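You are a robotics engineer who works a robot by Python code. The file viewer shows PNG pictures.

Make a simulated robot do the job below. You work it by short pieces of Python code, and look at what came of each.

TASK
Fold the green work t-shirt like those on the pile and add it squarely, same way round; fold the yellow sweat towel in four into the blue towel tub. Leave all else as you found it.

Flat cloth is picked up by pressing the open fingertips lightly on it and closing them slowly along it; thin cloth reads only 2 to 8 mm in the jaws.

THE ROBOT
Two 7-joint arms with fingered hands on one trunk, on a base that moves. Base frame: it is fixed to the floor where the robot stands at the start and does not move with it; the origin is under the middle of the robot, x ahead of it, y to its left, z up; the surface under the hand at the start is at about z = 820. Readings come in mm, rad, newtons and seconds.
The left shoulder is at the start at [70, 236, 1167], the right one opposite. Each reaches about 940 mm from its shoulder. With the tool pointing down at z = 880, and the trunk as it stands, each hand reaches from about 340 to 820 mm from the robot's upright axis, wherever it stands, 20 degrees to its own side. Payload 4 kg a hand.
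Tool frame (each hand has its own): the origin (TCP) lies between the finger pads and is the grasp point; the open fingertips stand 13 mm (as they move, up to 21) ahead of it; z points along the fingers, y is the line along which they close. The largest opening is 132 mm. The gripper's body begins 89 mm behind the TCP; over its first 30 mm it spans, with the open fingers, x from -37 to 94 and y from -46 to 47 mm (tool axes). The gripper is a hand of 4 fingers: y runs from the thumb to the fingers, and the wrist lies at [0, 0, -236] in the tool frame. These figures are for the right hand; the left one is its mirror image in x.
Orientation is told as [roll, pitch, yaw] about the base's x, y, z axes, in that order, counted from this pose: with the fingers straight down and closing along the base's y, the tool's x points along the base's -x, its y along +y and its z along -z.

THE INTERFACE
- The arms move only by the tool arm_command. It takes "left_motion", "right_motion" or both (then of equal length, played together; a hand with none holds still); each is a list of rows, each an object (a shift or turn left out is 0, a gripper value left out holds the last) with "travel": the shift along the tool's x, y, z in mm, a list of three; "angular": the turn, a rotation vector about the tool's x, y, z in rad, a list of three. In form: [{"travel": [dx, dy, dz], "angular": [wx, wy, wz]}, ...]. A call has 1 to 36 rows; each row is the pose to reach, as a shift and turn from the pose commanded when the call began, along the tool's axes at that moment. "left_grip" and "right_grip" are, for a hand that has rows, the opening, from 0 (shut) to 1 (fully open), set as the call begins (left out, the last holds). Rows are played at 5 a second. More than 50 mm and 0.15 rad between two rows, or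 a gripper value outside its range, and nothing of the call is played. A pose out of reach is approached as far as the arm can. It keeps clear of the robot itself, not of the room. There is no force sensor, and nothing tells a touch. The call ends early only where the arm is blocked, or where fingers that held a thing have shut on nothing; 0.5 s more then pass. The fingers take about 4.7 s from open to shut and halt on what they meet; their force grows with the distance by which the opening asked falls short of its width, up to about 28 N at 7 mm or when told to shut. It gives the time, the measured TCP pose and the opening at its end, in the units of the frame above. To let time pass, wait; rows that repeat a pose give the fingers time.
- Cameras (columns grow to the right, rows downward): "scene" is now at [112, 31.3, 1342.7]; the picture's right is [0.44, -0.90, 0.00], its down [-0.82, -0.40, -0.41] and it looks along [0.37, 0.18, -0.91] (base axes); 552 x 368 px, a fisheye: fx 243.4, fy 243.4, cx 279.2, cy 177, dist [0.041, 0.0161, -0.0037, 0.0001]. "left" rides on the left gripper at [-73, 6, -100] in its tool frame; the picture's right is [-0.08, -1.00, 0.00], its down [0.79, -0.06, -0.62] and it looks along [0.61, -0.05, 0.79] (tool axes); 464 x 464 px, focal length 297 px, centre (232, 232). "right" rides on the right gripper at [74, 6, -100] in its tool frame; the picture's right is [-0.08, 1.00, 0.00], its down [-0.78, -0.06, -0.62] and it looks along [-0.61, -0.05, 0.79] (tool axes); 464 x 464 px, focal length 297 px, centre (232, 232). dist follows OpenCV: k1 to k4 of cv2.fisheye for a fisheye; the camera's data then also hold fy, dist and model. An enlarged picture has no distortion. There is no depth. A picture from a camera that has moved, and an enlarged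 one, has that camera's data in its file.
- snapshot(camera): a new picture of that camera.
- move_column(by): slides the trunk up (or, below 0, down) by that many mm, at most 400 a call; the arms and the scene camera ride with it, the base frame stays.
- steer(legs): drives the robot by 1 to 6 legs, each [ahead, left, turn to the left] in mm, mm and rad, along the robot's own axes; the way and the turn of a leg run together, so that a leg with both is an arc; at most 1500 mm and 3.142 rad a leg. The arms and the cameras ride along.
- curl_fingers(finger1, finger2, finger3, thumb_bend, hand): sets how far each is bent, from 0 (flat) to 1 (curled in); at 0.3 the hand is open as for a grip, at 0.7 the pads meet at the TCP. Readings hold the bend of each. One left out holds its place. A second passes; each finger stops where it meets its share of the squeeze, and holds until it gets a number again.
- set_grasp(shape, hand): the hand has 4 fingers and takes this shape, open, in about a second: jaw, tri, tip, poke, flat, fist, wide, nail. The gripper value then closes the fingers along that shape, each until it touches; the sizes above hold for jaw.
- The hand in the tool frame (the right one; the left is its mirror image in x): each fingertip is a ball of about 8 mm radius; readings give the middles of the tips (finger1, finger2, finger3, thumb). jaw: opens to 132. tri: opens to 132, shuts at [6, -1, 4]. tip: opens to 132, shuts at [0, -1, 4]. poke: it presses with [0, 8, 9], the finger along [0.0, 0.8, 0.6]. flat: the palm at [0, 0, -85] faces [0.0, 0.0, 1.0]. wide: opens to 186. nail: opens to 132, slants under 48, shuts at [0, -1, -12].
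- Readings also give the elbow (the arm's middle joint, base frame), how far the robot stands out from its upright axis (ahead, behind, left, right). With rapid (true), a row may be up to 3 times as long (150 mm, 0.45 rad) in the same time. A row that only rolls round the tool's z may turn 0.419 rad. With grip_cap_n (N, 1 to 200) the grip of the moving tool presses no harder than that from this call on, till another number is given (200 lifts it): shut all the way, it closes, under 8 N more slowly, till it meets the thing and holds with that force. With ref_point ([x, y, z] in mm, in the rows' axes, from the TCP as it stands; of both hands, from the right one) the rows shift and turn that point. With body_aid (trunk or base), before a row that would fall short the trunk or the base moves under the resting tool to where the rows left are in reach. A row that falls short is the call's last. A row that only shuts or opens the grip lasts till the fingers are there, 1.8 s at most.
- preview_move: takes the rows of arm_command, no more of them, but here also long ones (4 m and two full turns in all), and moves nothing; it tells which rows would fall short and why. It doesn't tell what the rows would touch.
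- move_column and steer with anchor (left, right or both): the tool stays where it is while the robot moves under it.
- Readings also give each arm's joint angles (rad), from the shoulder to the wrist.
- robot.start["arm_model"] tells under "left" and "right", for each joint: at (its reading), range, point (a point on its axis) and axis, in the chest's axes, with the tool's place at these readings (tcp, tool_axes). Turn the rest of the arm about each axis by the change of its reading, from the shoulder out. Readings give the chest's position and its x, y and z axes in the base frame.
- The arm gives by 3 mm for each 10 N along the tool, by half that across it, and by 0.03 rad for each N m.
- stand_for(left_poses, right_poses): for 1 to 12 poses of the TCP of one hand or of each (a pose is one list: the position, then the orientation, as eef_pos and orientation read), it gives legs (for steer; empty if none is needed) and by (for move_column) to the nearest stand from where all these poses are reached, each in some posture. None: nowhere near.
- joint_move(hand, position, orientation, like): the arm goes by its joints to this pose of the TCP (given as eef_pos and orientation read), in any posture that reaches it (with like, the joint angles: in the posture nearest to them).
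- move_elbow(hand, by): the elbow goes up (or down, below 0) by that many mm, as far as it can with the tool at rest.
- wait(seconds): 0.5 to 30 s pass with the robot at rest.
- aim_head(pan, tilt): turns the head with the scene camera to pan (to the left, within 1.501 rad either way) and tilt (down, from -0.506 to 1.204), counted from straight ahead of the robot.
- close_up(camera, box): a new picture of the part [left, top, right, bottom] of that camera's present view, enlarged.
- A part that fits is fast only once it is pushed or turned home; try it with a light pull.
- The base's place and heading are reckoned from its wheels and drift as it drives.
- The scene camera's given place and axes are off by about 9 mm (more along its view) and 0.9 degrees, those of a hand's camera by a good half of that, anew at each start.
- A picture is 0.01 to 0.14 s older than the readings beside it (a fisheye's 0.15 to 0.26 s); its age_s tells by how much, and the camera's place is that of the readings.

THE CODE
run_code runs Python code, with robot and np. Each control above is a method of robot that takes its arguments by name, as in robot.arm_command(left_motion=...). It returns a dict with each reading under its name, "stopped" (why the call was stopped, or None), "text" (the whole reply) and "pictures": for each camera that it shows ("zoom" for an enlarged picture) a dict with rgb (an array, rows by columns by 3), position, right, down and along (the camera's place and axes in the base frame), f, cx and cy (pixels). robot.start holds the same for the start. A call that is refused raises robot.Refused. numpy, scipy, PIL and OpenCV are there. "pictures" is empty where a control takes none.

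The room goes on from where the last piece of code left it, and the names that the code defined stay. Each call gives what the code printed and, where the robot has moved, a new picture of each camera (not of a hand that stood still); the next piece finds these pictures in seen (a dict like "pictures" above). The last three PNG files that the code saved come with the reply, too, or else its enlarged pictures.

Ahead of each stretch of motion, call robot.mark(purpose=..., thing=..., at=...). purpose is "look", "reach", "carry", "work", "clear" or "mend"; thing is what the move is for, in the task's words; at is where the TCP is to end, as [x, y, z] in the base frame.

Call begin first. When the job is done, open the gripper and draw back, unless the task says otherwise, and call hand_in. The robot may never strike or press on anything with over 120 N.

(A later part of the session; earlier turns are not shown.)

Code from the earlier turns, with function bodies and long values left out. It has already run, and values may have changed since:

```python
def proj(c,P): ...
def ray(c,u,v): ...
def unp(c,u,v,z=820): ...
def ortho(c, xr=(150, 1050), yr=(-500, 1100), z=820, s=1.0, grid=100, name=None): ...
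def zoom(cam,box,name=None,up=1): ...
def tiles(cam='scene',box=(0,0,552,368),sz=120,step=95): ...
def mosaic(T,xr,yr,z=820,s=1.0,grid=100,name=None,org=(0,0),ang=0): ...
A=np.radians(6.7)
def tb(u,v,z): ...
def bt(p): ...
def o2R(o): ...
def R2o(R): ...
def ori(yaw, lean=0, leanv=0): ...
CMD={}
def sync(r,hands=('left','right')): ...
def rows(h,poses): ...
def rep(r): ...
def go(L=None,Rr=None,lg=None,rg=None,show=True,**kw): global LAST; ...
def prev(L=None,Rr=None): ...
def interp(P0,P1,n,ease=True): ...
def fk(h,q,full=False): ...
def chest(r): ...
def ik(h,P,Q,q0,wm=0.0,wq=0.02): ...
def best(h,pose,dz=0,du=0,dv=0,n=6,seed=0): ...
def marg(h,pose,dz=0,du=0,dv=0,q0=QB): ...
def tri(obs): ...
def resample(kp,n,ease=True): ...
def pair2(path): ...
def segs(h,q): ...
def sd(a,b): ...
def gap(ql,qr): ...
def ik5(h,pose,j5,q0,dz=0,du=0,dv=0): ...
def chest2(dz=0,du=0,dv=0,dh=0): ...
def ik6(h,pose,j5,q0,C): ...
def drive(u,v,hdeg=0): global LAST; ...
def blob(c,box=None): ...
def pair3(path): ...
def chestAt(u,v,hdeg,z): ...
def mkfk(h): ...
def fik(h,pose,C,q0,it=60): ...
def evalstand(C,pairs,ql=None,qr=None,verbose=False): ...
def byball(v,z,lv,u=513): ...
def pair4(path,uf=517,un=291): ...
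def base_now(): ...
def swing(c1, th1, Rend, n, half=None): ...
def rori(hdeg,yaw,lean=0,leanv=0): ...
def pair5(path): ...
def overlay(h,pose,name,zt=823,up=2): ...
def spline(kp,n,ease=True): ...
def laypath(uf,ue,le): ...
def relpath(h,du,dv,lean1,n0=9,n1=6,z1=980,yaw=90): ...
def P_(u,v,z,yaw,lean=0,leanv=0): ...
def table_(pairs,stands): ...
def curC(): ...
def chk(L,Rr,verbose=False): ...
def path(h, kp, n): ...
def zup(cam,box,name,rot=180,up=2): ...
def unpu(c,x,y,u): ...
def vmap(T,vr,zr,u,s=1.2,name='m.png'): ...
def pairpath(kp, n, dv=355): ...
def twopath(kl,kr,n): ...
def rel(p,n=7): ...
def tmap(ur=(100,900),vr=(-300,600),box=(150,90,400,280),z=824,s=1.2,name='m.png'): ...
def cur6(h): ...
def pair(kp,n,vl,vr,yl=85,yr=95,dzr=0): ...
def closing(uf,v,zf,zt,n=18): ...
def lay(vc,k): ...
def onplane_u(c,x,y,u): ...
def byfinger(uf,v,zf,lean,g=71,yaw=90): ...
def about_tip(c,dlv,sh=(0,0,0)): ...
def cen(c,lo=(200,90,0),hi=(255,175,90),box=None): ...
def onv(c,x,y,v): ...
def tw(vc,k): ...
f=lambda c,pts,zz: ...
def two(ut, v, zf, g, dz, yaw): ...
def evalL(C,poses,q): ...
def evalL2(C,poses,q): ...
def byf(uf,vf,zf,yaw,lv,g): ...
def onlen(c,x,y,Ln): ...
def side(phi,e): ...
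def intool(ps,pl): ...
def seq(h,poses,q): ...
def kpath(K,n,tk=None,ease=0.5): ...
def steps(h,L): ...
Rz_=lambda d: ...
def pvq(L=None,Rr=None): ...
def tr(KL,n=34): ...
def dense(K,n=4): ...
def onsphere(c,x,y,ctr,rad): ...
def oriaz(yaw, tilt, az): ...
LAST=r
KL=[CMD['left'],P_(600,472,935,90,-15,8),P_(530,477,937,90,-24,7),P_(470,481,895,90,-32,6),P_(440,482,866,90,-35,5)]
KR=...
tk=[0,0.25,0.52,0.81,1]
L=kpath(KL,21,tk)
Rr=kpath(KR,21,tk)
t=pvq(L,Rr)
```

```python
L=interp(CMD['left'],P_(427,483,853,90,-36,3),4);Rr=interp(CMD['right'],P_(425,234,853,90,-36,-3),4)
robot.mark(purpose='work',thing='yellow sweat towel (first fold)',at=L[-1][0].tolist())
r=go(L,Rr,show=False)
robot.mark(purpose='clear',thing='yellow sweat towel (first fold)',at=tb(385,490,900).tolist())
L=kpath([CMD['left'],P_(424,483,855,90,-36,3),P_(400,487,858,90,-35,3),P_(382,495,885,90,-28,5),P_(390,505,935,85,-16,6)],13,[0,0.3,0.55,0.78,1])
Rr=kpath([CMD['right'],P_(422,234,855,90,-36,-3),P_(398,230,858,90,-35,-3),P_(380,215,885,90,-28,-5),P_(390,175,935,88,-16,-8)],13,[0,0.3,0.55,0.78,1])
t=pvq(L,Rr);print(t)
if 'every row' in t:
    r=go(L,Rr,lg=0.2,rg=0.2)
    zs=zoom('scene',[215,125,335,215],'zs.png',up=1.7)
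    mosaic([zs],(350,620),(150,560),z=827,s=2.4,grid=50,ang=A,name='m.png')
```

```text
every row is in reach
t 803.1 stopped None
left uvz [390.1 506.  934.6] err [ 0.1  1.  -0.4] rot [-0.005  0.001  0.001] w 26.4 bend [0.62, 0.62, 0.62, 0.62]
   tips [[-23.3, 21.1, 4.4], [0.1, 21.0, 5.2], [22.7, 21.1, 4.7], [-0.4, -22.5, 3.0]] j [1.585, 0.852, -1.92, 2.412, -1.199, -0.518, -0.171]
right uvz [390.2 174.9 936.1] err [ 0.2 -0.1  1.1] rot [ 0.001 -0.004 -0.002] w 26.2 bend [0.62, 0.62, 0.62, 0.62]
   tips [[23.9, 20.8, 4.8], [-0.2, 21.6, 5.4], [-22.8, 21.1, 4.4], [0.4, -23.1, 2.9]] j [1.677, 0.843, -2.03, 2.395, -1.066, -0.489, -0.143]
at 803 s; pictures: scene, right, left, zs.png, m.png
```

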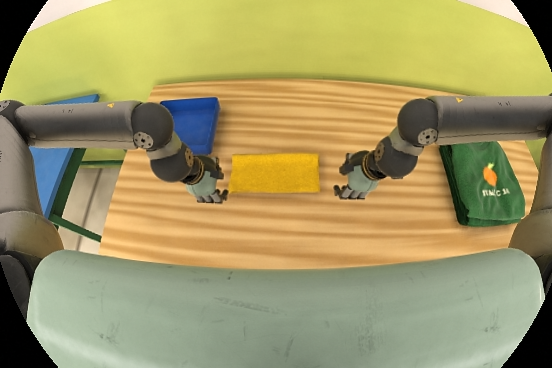

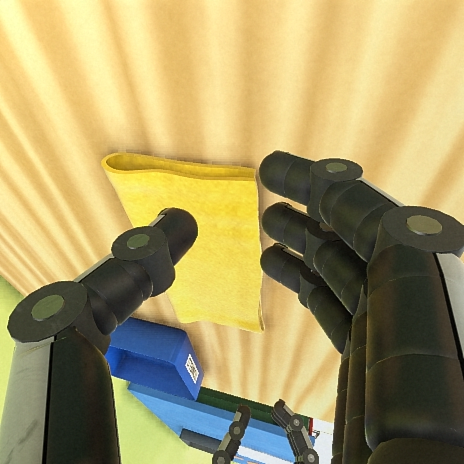

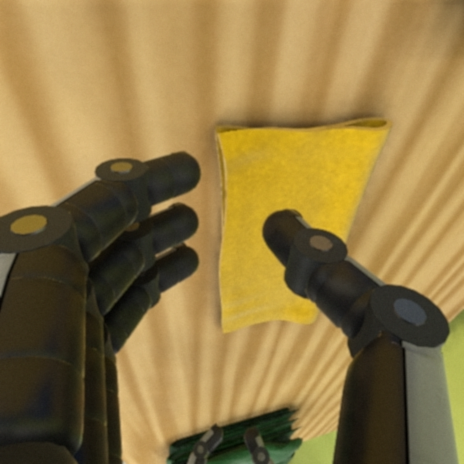

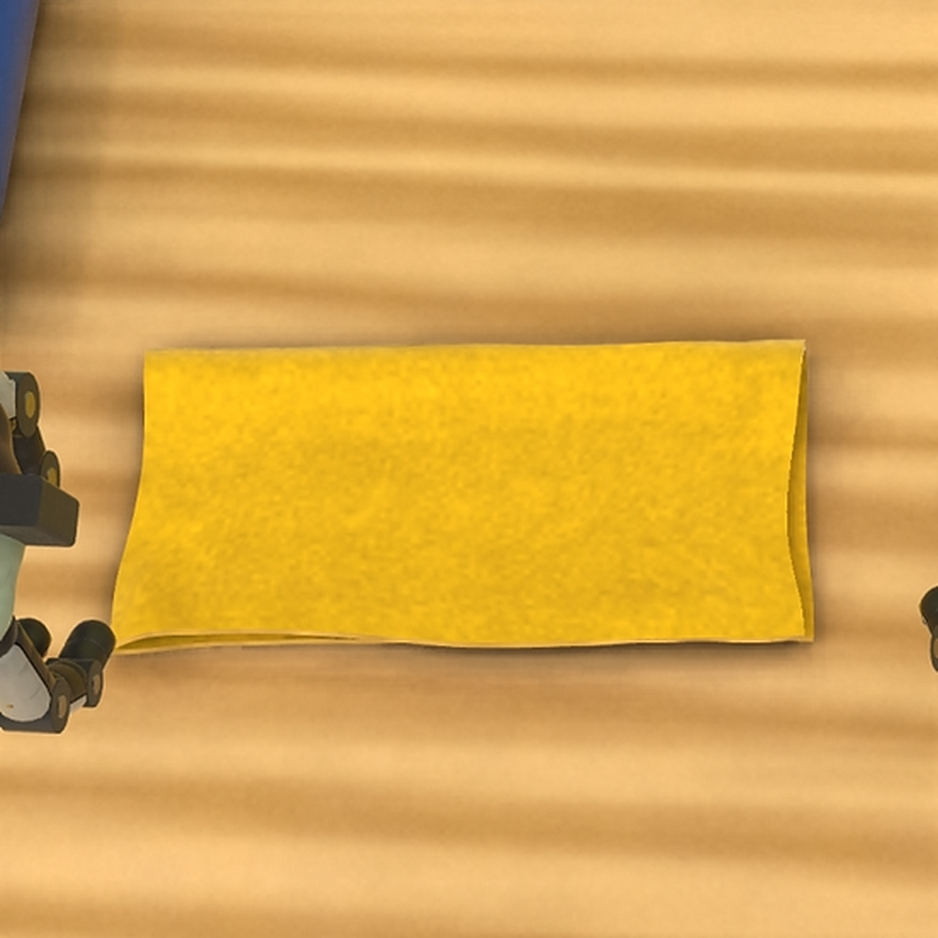

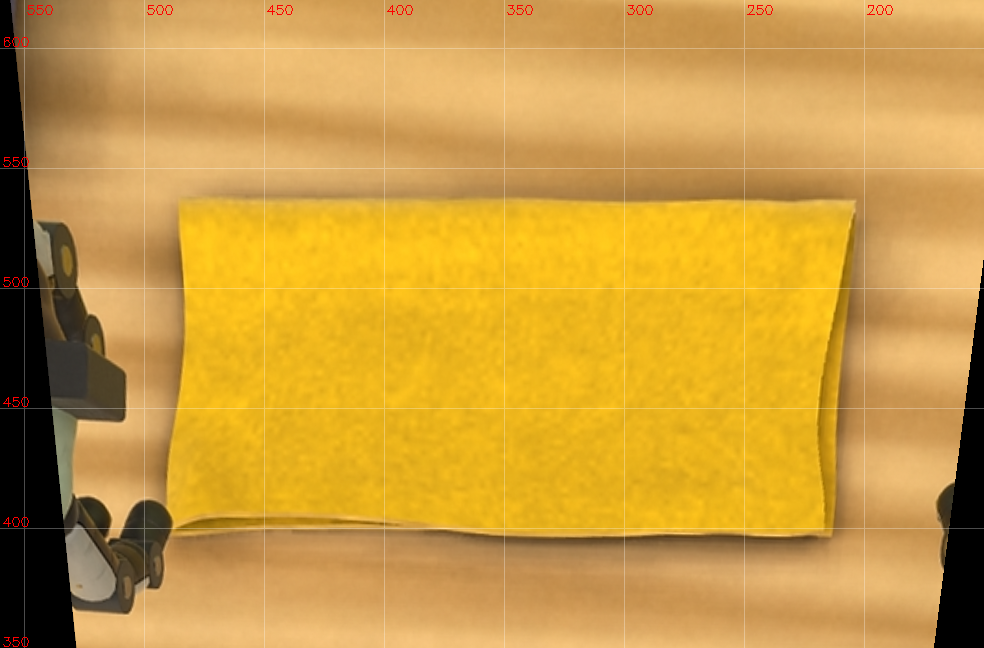

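```python
L=kpath([CMD['left'],P_(430,430,935,42,-7,3),P_(470,361,885,0,0,-0.7)],15)
Rr=kpath([CMD['right'],P_(400,80,975,88,-12,-8),P_(410,10,1000,88,-10,-8)],15)
print(steps('left',L),chk(L,Rr));t=pvq(L,Rr);print(t)
if 'every row' in t:
    robot.mark(purpose='reach',thing='yellow sweat towel (middle, for the second fold)',at=tb(470,361,839).tolist())
    r=go(L,Rr,lg=0.71,rg=1.0)
    zl=zoom('left',[0,0,464,464],'zl.png',up=1.6)
    zs=zoom('scene',[215,125,335,215],'zs.png',up=1.7)
    p=np.array(LAST['left_eef_pos']);R=o2R(LAST['left_orientation'])
    for t_ in LAST['left_fingertips']:
        w=p+R@np.array(t_);print(bt(w).round(0),(proj(zs,w)*1.7).round(0))
    mosaic([zl],(350,620),(150,560),z=827,s=2.4,grid=50,ang=A,name='m.png')
```

```text
(np.float64(14.6), 0.125) (np.float64(1.4655065878848522e-12), np.float64(0.12399720038327011), 347)
every row is in reach
t 807.2 stopped None
left uvz [470.2 362.1 885.2] err [0.2 1.1 0.2] rot [-0.003  0.002 -0.002] w 92.0 bend [0.42, 0.42, 0.42, 0.43]
   tips [[-23.1, 54.4, 4.6], [-0.5, 53.5, 5.1], [22.7, 54.2, 6.4], [-0.4, -55.5, 4.4]] j [1.585, 0.209, -1.97, 1.655, -1.182, -0.021, -1.682]
right uvz [ 410.3   10.1 1001. ] err [0.3 0.1 1. ] rot [0.003 0.002 0.002] w 131.6 bend [0.3, 0.3, 0.3, 0.29]
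   tips [[22.9, 74.2, 4.3], [0.3, 73.8, 4.9], [-23.5, 73.6, 5.1], [-0.4, -76.4, 3.8]] j [1.864, 1.349, -1.936, 2.248, -1.248, -0.04, -0.689]
[493. 417. 881.] [289. 373.]
[471. 416. 881.] [289. 423.]
[448. 416. 879.] [286. 478.]
[470. 307. 880.] [571. 419.]
at 807 s; pictures: scene, right, left, zl.png, zs.png, m.png
```

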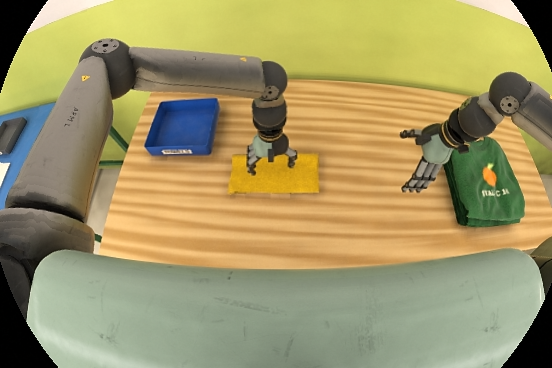

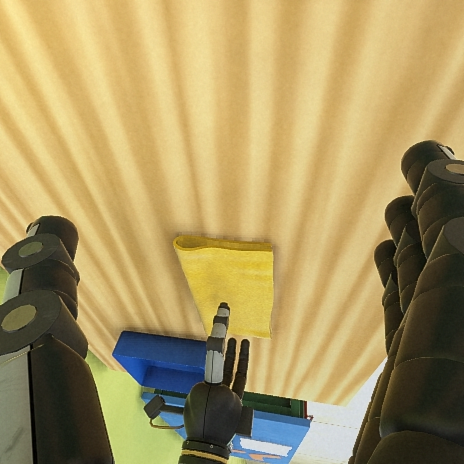

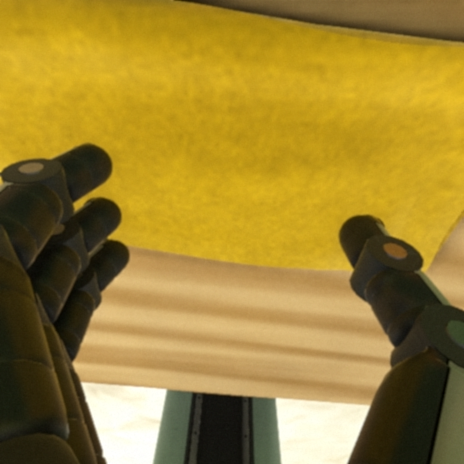

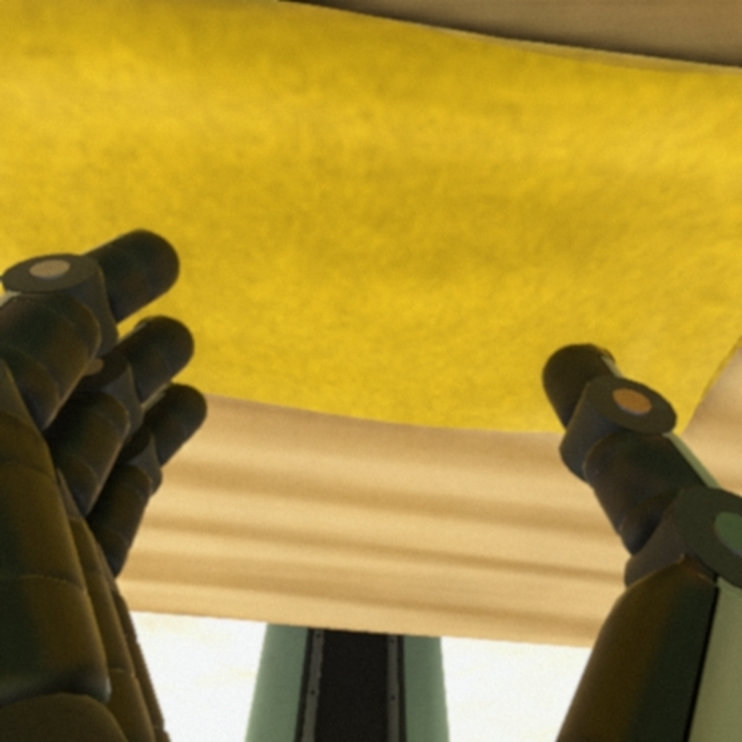

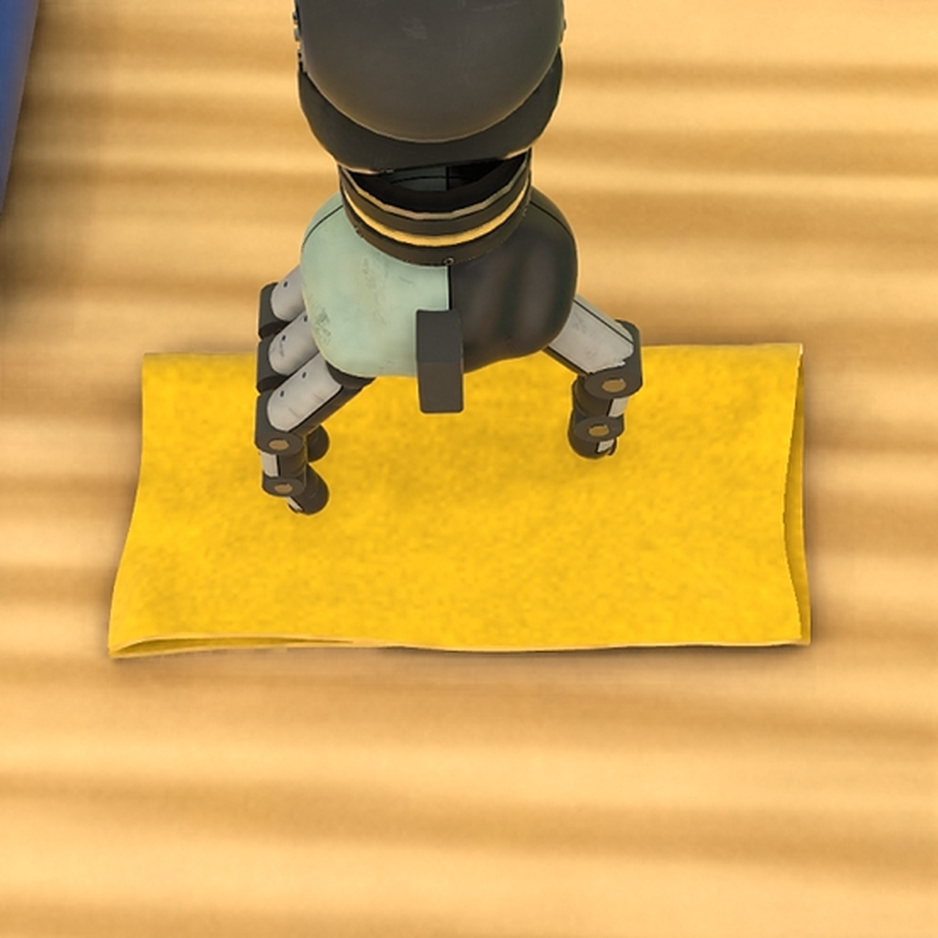

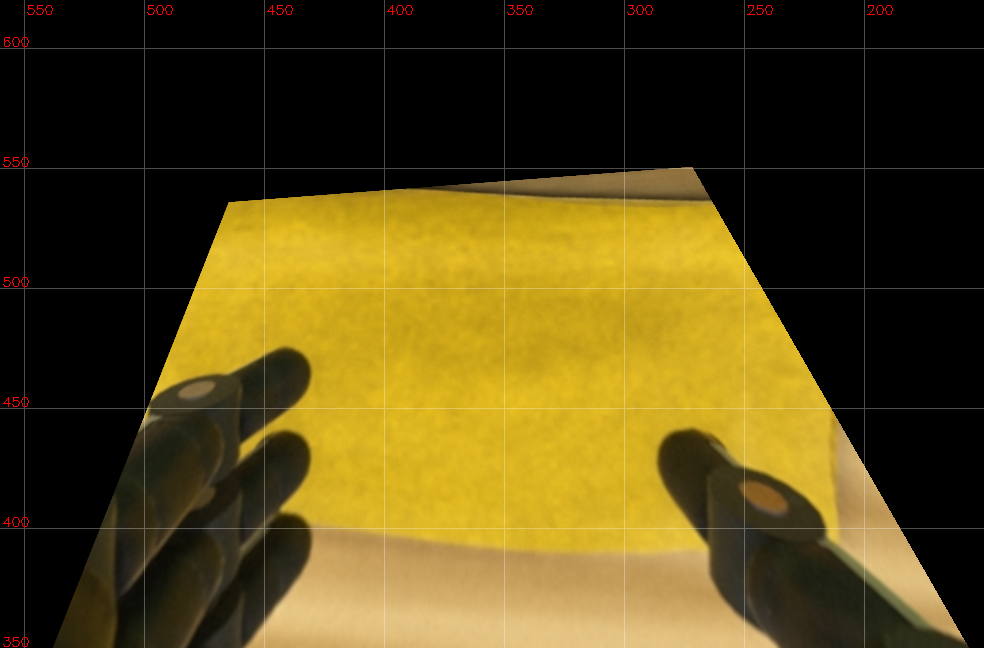

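```python
L=kpath([CMD['left'],P_(470,361,852,0,0,-0.7),P_(470,361,838.7,0,0,-0.7)],6,[0,0.6,1])
r=go(L)
r=go([CMD['left']]*16,lg=0.06)
zl=zoom('left',[60,40,420,380],'zl.png',up=2)
zs=zoom('scene',[225,130,325,210],'zs.png',up=1.7)
```

```text
t 808.8 stopped None
left uvz [470.4 361.7 840.4] err [0.4 0.7 1.7] rot [-0.003  0.002  0.   ] w 93.2 bend [0.42, 0.42, 0.42, 0.42]
   tips [[-23.1, 54.4, 4.6], [0.3, 55.0, 5.2], [23.2, 54.7, 5.5], [-0.4, -55.5, 4.4]] j [1.504, 0.182, -2.016, 1.571, -1.121, -0.066, -1.731]
right uvz [ 410.   10. 1001.] err [-0.  0.  1.] rot [0.004 0.    0.004] w 131.6 bend [0.3, 0.3, 0.3, 0.29]
   tips [[22.9, 74.2, 4.3], [0.3, 73.8, 4.9], [-23.5, 73.6, 5.1], [-0.4, -76.4, 3.8]] j [1.862, 1.349, -1.936, 2.248, -1.246, -0.04, -0.689]
t 813.9 stopped None
left uvz [470.6 362.  840.9] err [0.6 1.  2.2] rot [-0.003  0.002  0.   ] w 12.1 bend [0.71, 0.68, 0.71, 0.64]
   tips [[-22.9, 6.9, 4.6], [0.3, 11.0, 5.4], [23.1, 7.2, 3.7], [0.3, -20.9, 2.2]] j [1.506, 0.183, -2.016, 1.573, -1.121, -0.066, -1.731]
right uvz [ 410.    10.1 1001.1] err [-0.   0.1  1.1] rot [0.004 0.    0.004] w 131.6 bend [0.3, 0.3, 0.3, 0.29]
   tips [[22.9, 74.2, 4.3], [0.3, 73.8, 4.9], [-23.5, 73.6, 5.1], [-0.4, -76.4, 3.8]] j [1.864, 1.347, -1.936, 2.246, -1.246, -0.038, -0.689]
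at 814 s; pictures: scene, left, zl.png, zs.png
```

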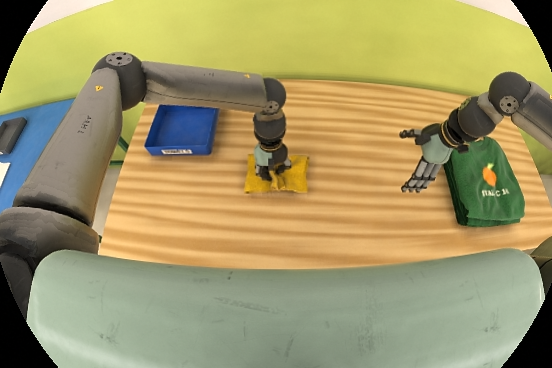

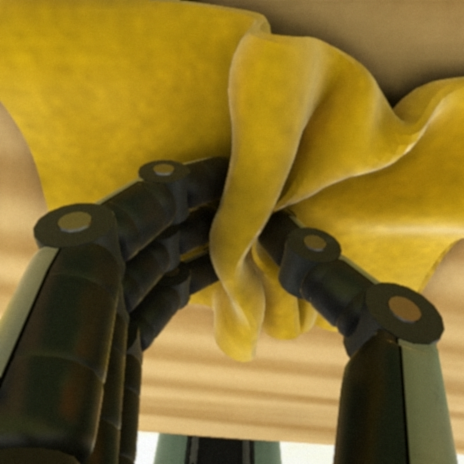

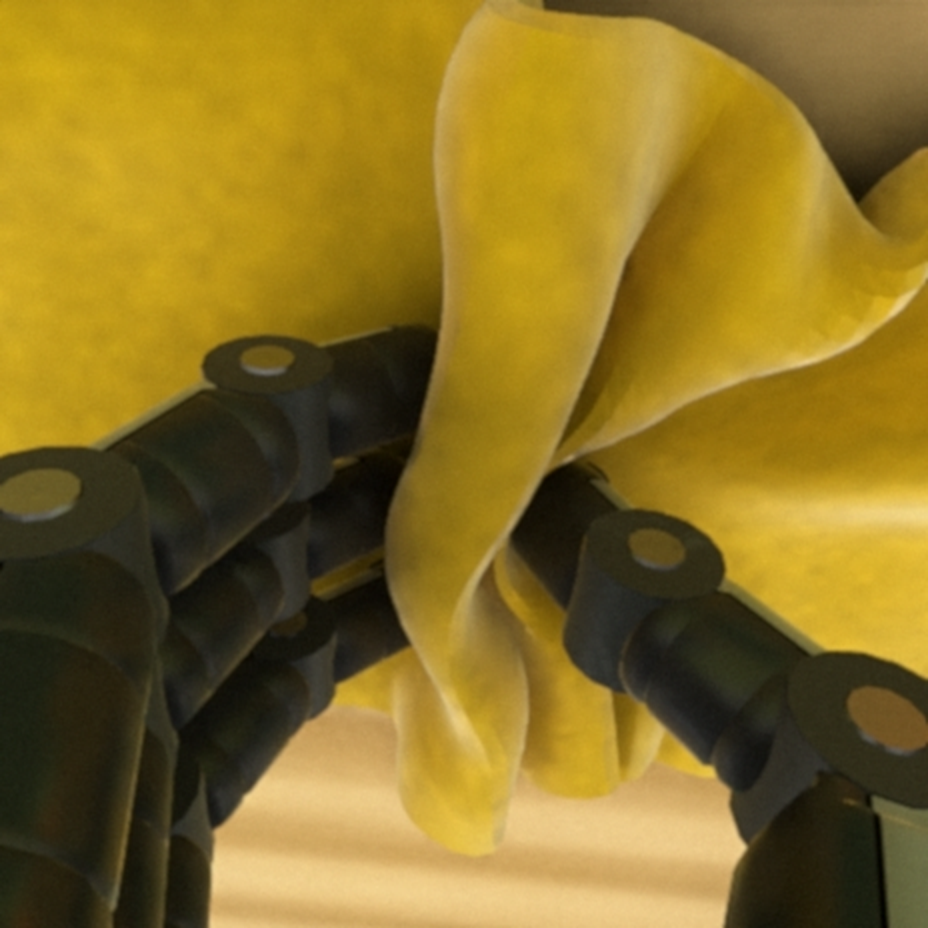

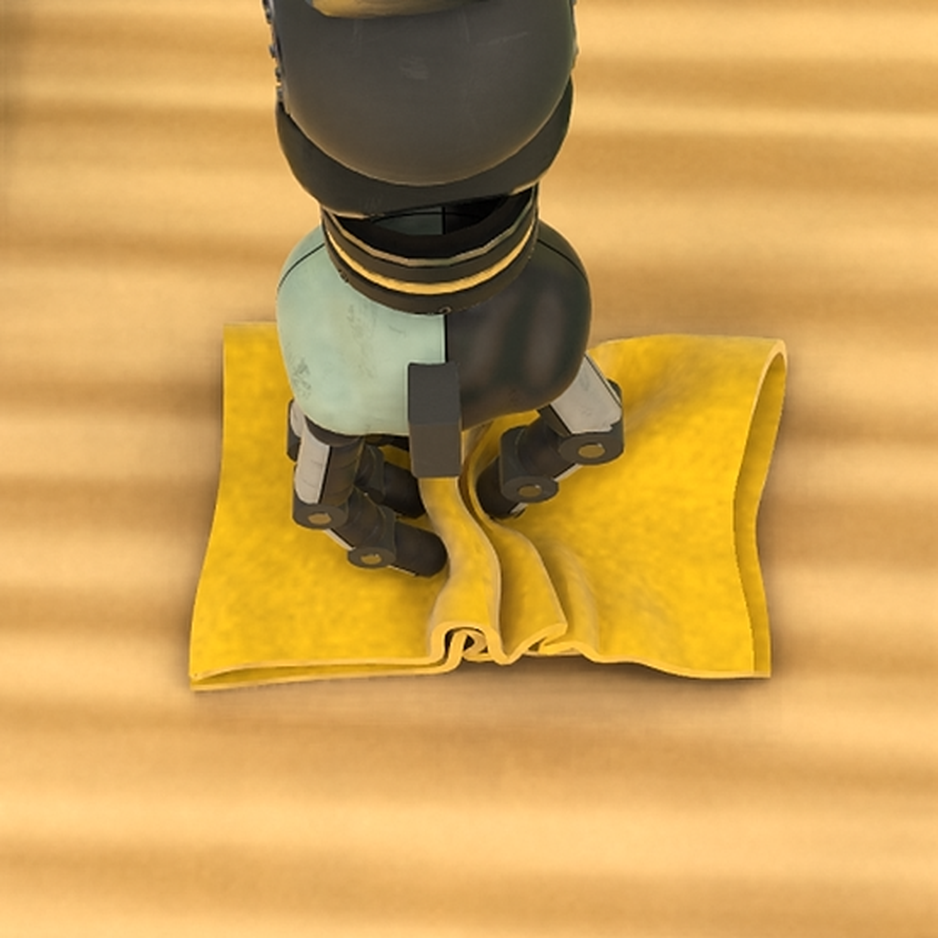

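```python
robot.mark(purpose='mend',thing='yellow sweat towel (two ridges formed)',at=tb(470,361,839).tolist())
r=go([P_(470,361,839.3,0,0,-0.7)]*16,lg=0.72)
zl=zoom('left',[0,0,464,400],'zl.png',up=1.8)
zs=zoom('scene',[215,125,335,215],'zs.png',up=1.7)
mosaic([zs],(350,620),(150,560),z=827,s=2.4,grid=50,ang=A,name='m.png');
```

```text
t 818.1 stopped None
left uvz [470.8 362.3 840.5] err [0.8 1.3 1.2] rot [-0.002  0.002  0.   ] w 44.4 bend [0.56, 0.56, 0.55, 0.58]
   tips [[-23.6, 31.7, 4.1], [-0.7, 31.3, 4.8], [22.9, 33.4, 5.4], [0.5, -29.9, 2.4]] j [1.506, 0.182, -2.016, 1.571, -1.122, -0.066, -1.73]
right uvz [ 410.1   10.1 1001. ] err [0.1 0.1 1. ] rot [0.003 0.002 0.004] w 131.6 bend [0.3, 0.3, 0.3, 0.29]
   tips [[22.9, 74.2, 4.3], [0.3, 73.8, 4.9], [-23.5, 73.6, 5.1], [-0.4, -76.4, 3.8]] j [1.864, 1.349, -1.936, 2.248, -1.248, -0.038, -0.689]
at 818 s; pictures: scene, left, zl.png, zs.png, m.png
```

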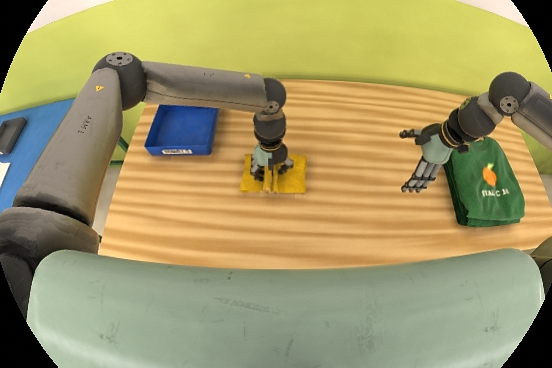

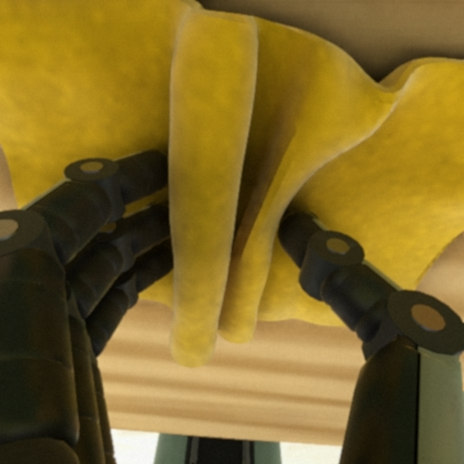

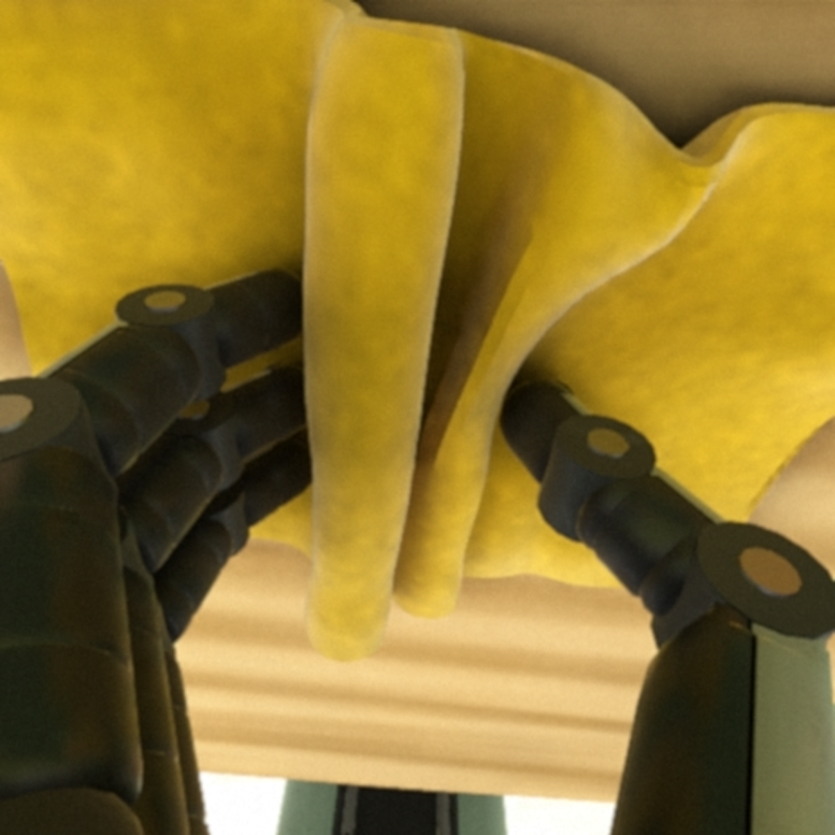

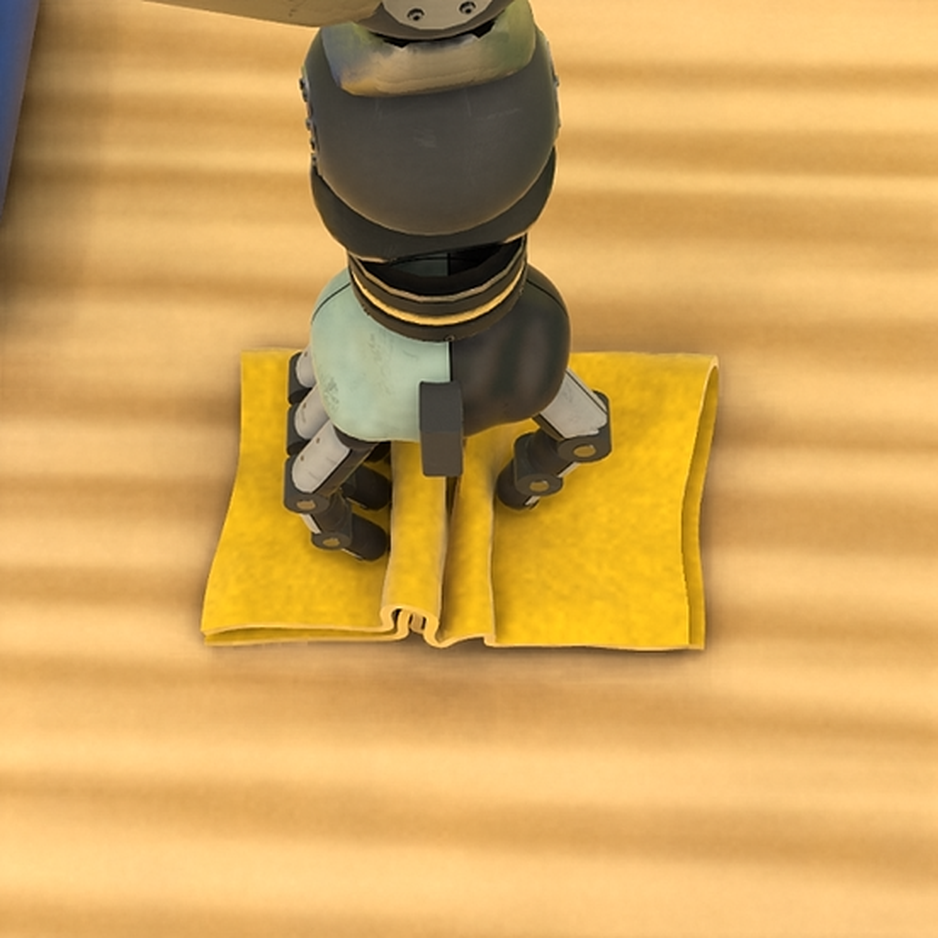

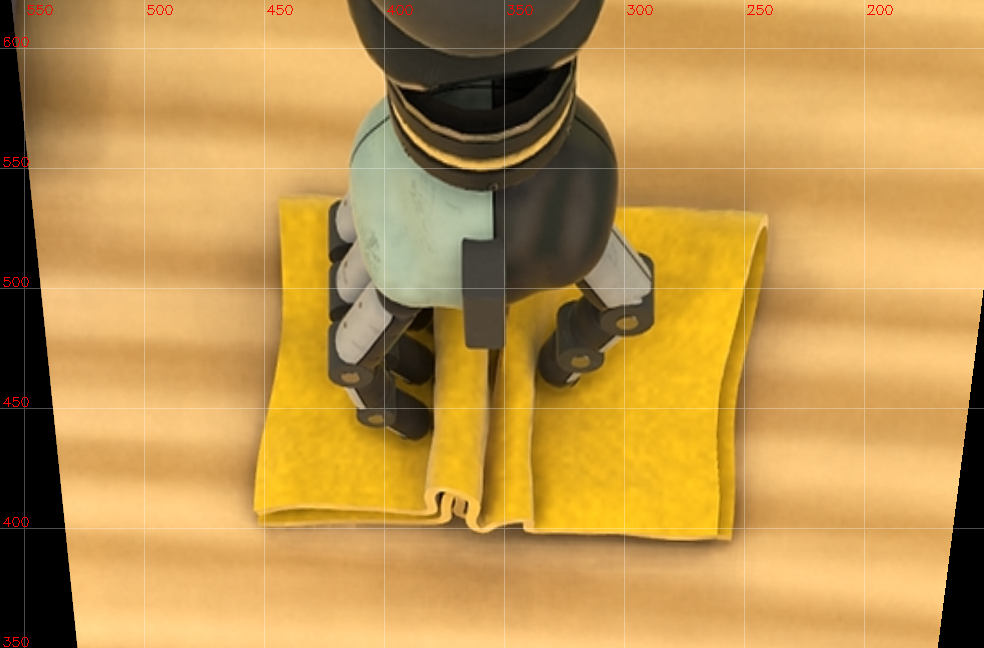

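```python
vf=393.5
K=[CMD['left'],P_(*byf(470,vf+2,833.3,0,14,31.5)),P_(*byf(470,vf+8,833.3,0,26,31.5)),P_(*byf(470,vf+45,833.3,0,28,31.5)),P_(*byf(470,vf+84,833.3,0,24,31.5))]
L=kpath(K,18,[0,0.2,0.4,0.7,1])
t=pvq(L);print(t,steps('left',L))
if 'every row' in t:
    robot.mark(purpose='mend',thing='yellow sweat towel (draw the ridges flat)',at=L[-1][0].tolist())
    r=go(L,lg=0.345)
    zs=zoom('scene',[200,120,330,215],'zs.png',up=1.7)
    mosaic([zs],(350,620),(200,610),z=827,s=2.4,grid=50,ang=A,name='m.png');
```

```text
every row is in reach (np.float64(9.9), 0.074)
t 822.2 stopped None
left uvz [470.6 450.9 853.1] err [0.6 0.1 2.4] rot [-0.001 -0.002 -0.004] w 44.5 bend [0.56, 0.56, 0.56, 0.57]
   tips [[-22.3, 29.8, 4.7], [-0.7, 31.3, 4.8], [22.6, 31.5, 4.8], [-0.3, -32.1, 4.0]] j [1.475, 0.759, -2.021, 1.82, -0.717, 0.026, -2.126]
right uvz [ 410.1   10.  1001. ] err [0.1 0.  1. ] rot [0.003 0.002 0.004] w 131.6 bend [0.3, 0.3, 0.3, 0.29]
   tips [[22.9, 74.2, 4.3], [0.3, 73.8, 4.9], [-23.5, 73.6, 5.1], [-0.4, -76.4, 3.8]] j [1.906, 1.346, -1.979, 2.248, -1.239, -0.031, -0.688]
at 822 s; pictures: scene, left, zs.png, m.png
```

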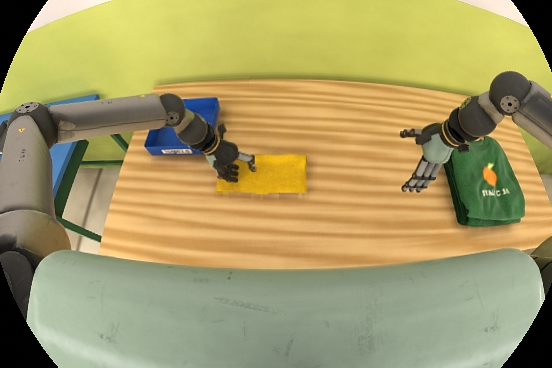

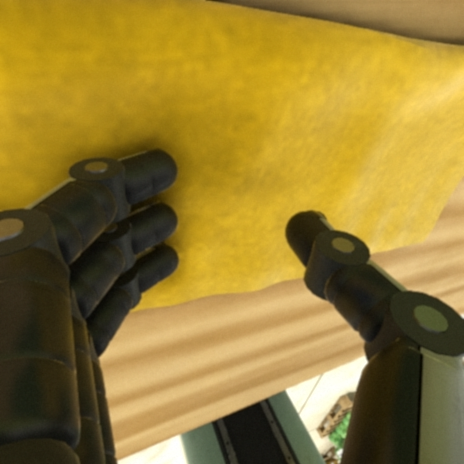

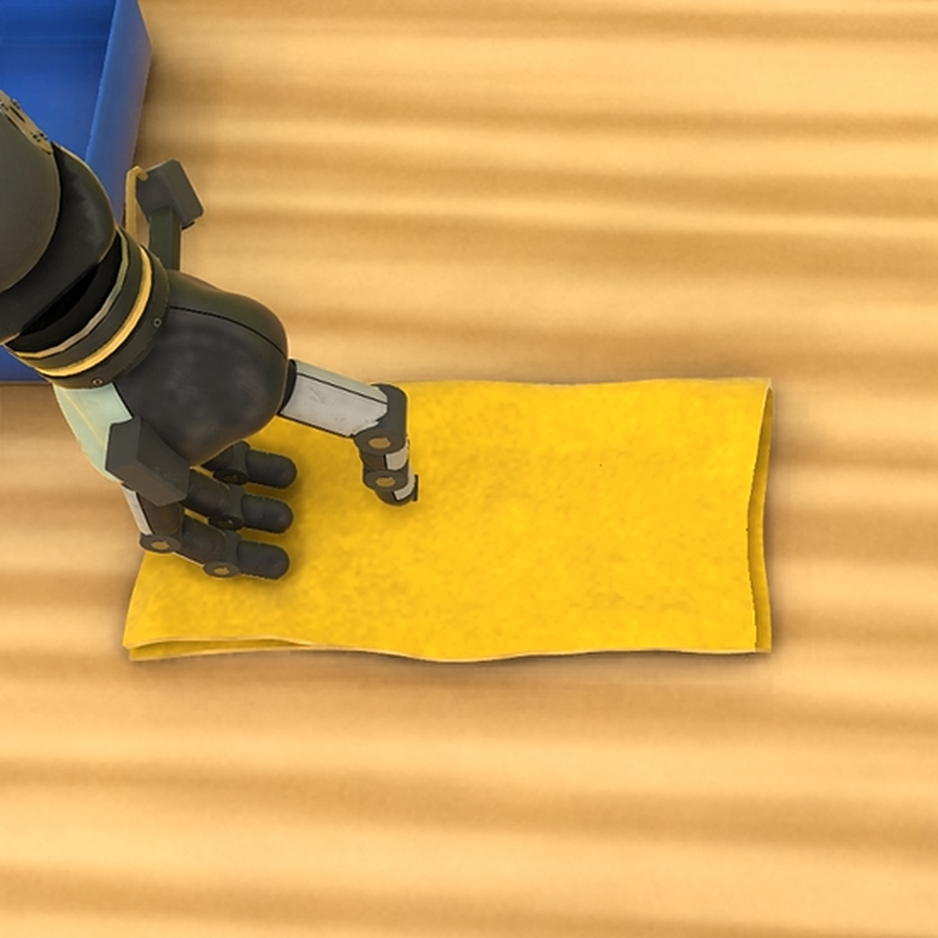

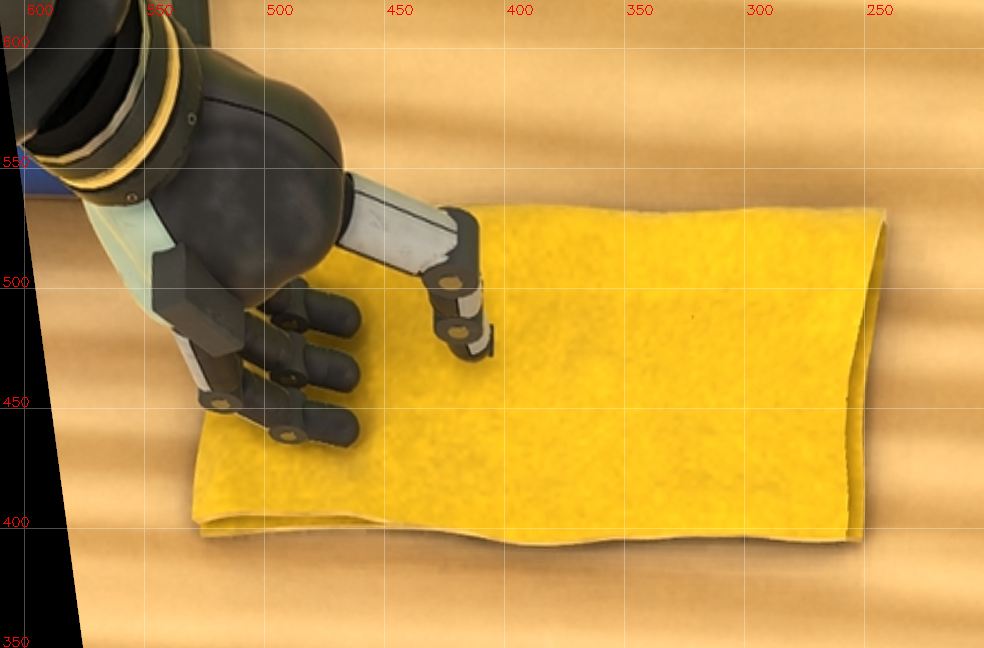

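```python
robot.mark(purpose='reach',thing='yellow sweat towel (middle, for the second fold)',at=tb(470,401,839).tolist())
L=kpath([CMD['left'],P_(470,447,866,0,0,19),P_(470,415,866,0,0,5),P_(470,400.5,852,0,0,-0.7),P_(470,400.5,838.5,0,0,-0.7)],14,[0,0.2,0.55,0.8,1])
r=go(L[:2],show=False)
r=go(L[2:],lg=0.445)
r=go([CMD['left']]*10,lg=0.05)
zl=zoom('left',[60,40,420,380],'zl.png',up=2)
zs=zoom('scene',[215,130,315,210],'zs.png',up=1.7)
```

```text
t 825.8 stopped None
left uvz [470.3 401.1 840.6] err [0.3 0.6 2.1] rot [0.004 0.002 0.002] w 57.6 bend [0.52, 0.52, 0.52, 0.53]
   tips [[-22.5, 37.3, 5.1], [-0.4, 38.0, 4.6], [23.3, 37.0, 4.9], [0.2, -39.1, 3.5]] j [1.525, 0.279, -2.039, 1.648, -1.108, -0.082, -1.756]
right uvz [ 409.9    9.9 1001.2] err [-0.1 -0.1  1.2] rot [0.005 0.    0.004] w 131.6 bend [0.3, 0.3, 0.3, 0.29]
   tips [[22.9, 74.2, 4.3], [0.3, 73.8, 4.9], [-23.5, 73.6, 5.1], [-0.4, -76.4, 3.8]] j [1.908, 1.346, -1.979, 2.25, -1.241, -0.033, -0.688]
t 829.3 stopped None
left uvz [470.5 401.1 840.6] err [0.5 0.6 2.1] rot [0.004 0.    0.002] w 9.2 bend [0.7, 0.67, 0.71, 0.67]
   tips [[-22.8, 9.5, 3.7], [-0.2, 14.1, 4.8], [23.3, 7.2, 3.5], [-0.1, -11.3, 1.5]] j [1.527, 0.278, -2.039, 1.648, -1.108, -0.082, -1.756]
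right uvz [ 410.1   10.  1001. ] err [0.1 0.  1. ] rot [0.003 0.    0.004] w 131.6 bend [0.3, 0.3, 0.3, 0.29]
   tips [[22.9, 74.2, 4.3], [0.3, 73.8, 4.9], [-23.5, 73.6, 5.1], [-0.4, -76.4, 3.8]] j [1.908, 1.346, -1.979, 2.25, -1.241, -0.033, -0.688]
at 829 s; pictures: scene, left, zl.png, zs.png
```

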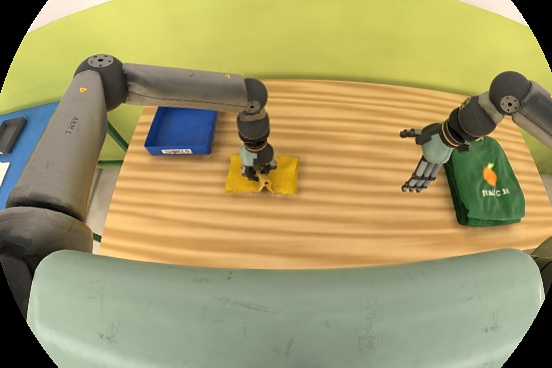

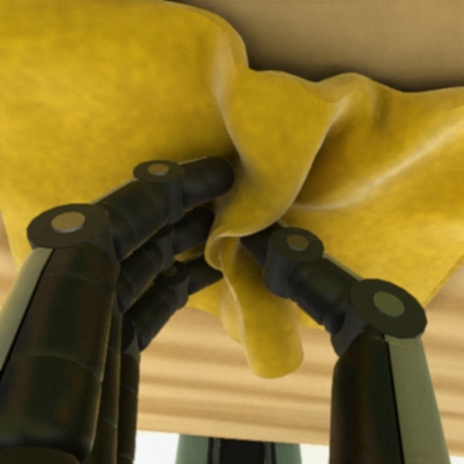

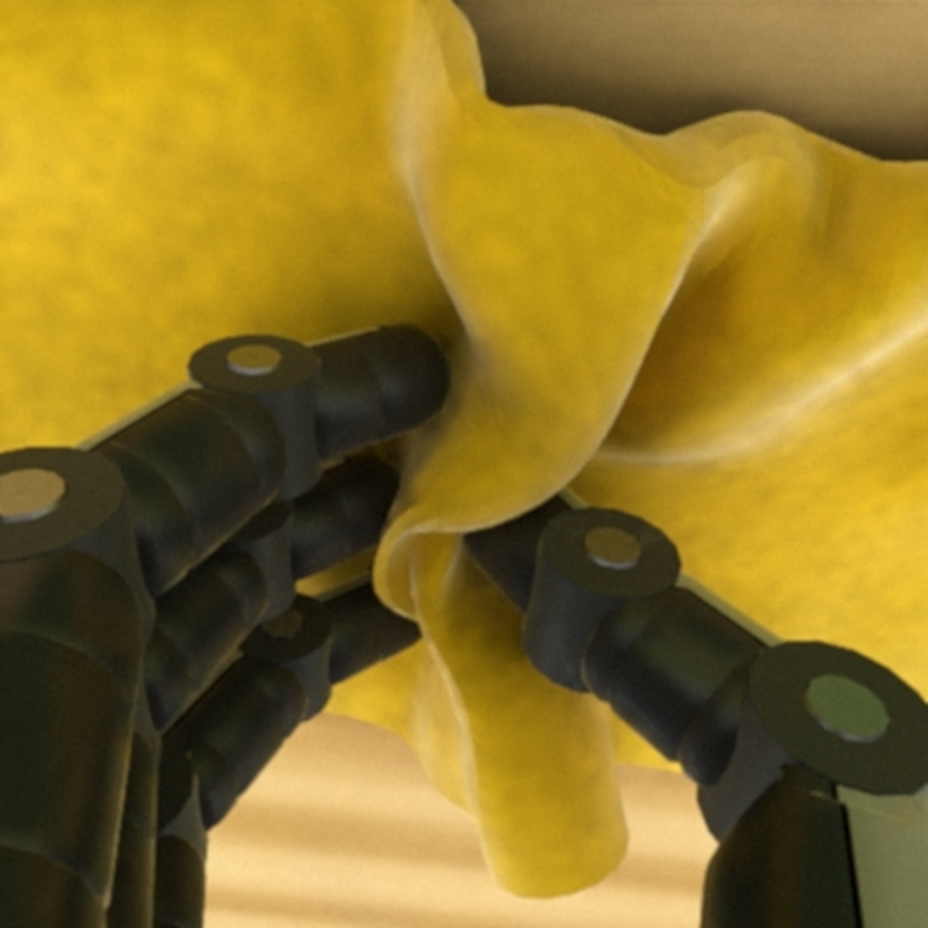

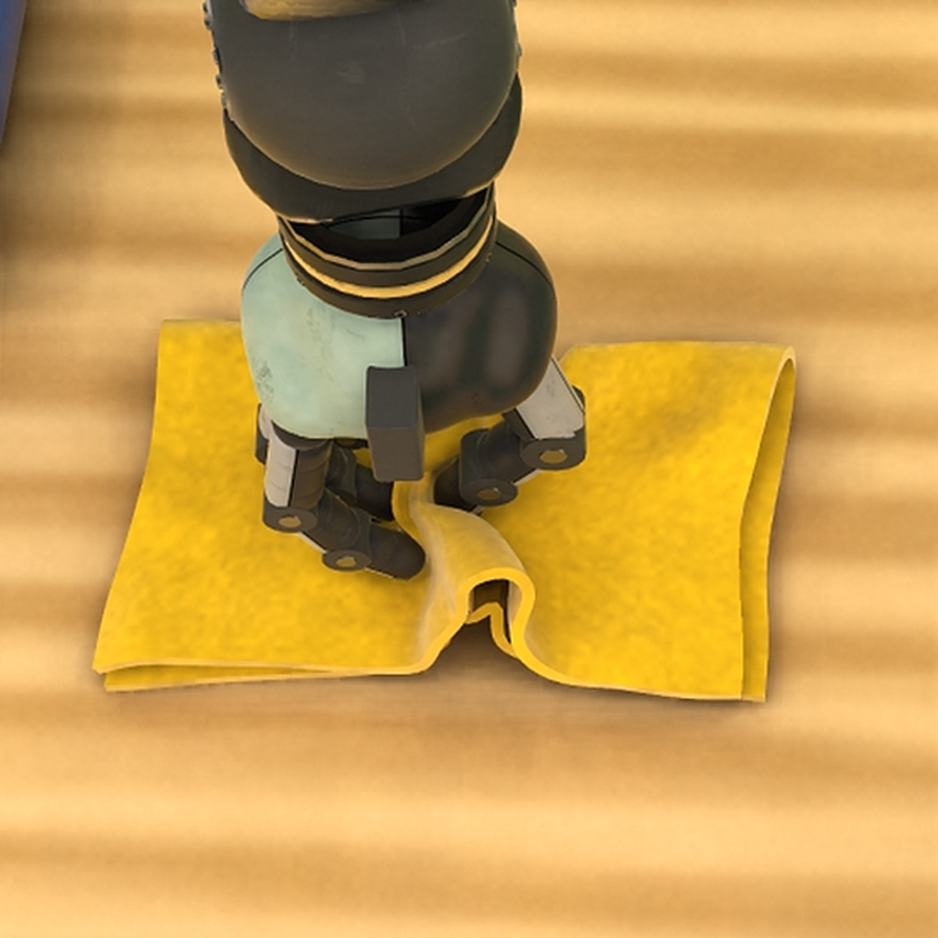

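```python
robot.mark(purpose='work',thing='yellow sweat towel (second fold)',at=tb(470,401,975).tolist())
L=kpath([CMD['left'],P_(470,400.5,905,0,0,0)],8)
r=go(L)
zl=zoom('left',[60,40,420,380],'zl.png',up=2)
zs=zoom('scene',[215,130,315,210],'zs.png',up=1.7)
```

```text
t 831.4 stopped None
left uvz [469.6 402.3 905.5] err [-0.4  1.8  0.5] rot [0.    0.    0.002] w 8.2 bend [0.69, 0.66, 0.7, 0.67]
   tips [[-22.8, 9.8, 4.8], [-0.1, 14.1, 6.0], [23.2, 8.7, 4.9], [0.0, -13.3, 2.7]] j [1.658, 0.33, -1.986, 1.777, -1.175, 0.002, -1.688]
right uvz [ 410.2   10.  1001.3] err [0.2 0.  1.3] rot [0.003 0.    0.004] w 131.6 bend [0.3, 0.3, 0.3, 0.29]
   tips [[22.9, 74.2, 4.3], [0.3, 73.8, 4.9], [-23.5, 73.6, 5.1], [-0.4, -76.4, 3.8]] j [1.916, 1.347, -1.972, 2.253, -1.251, -0.023, -0.682]
at 832 s; pictures: scene, left, zl.png, zs.png
```

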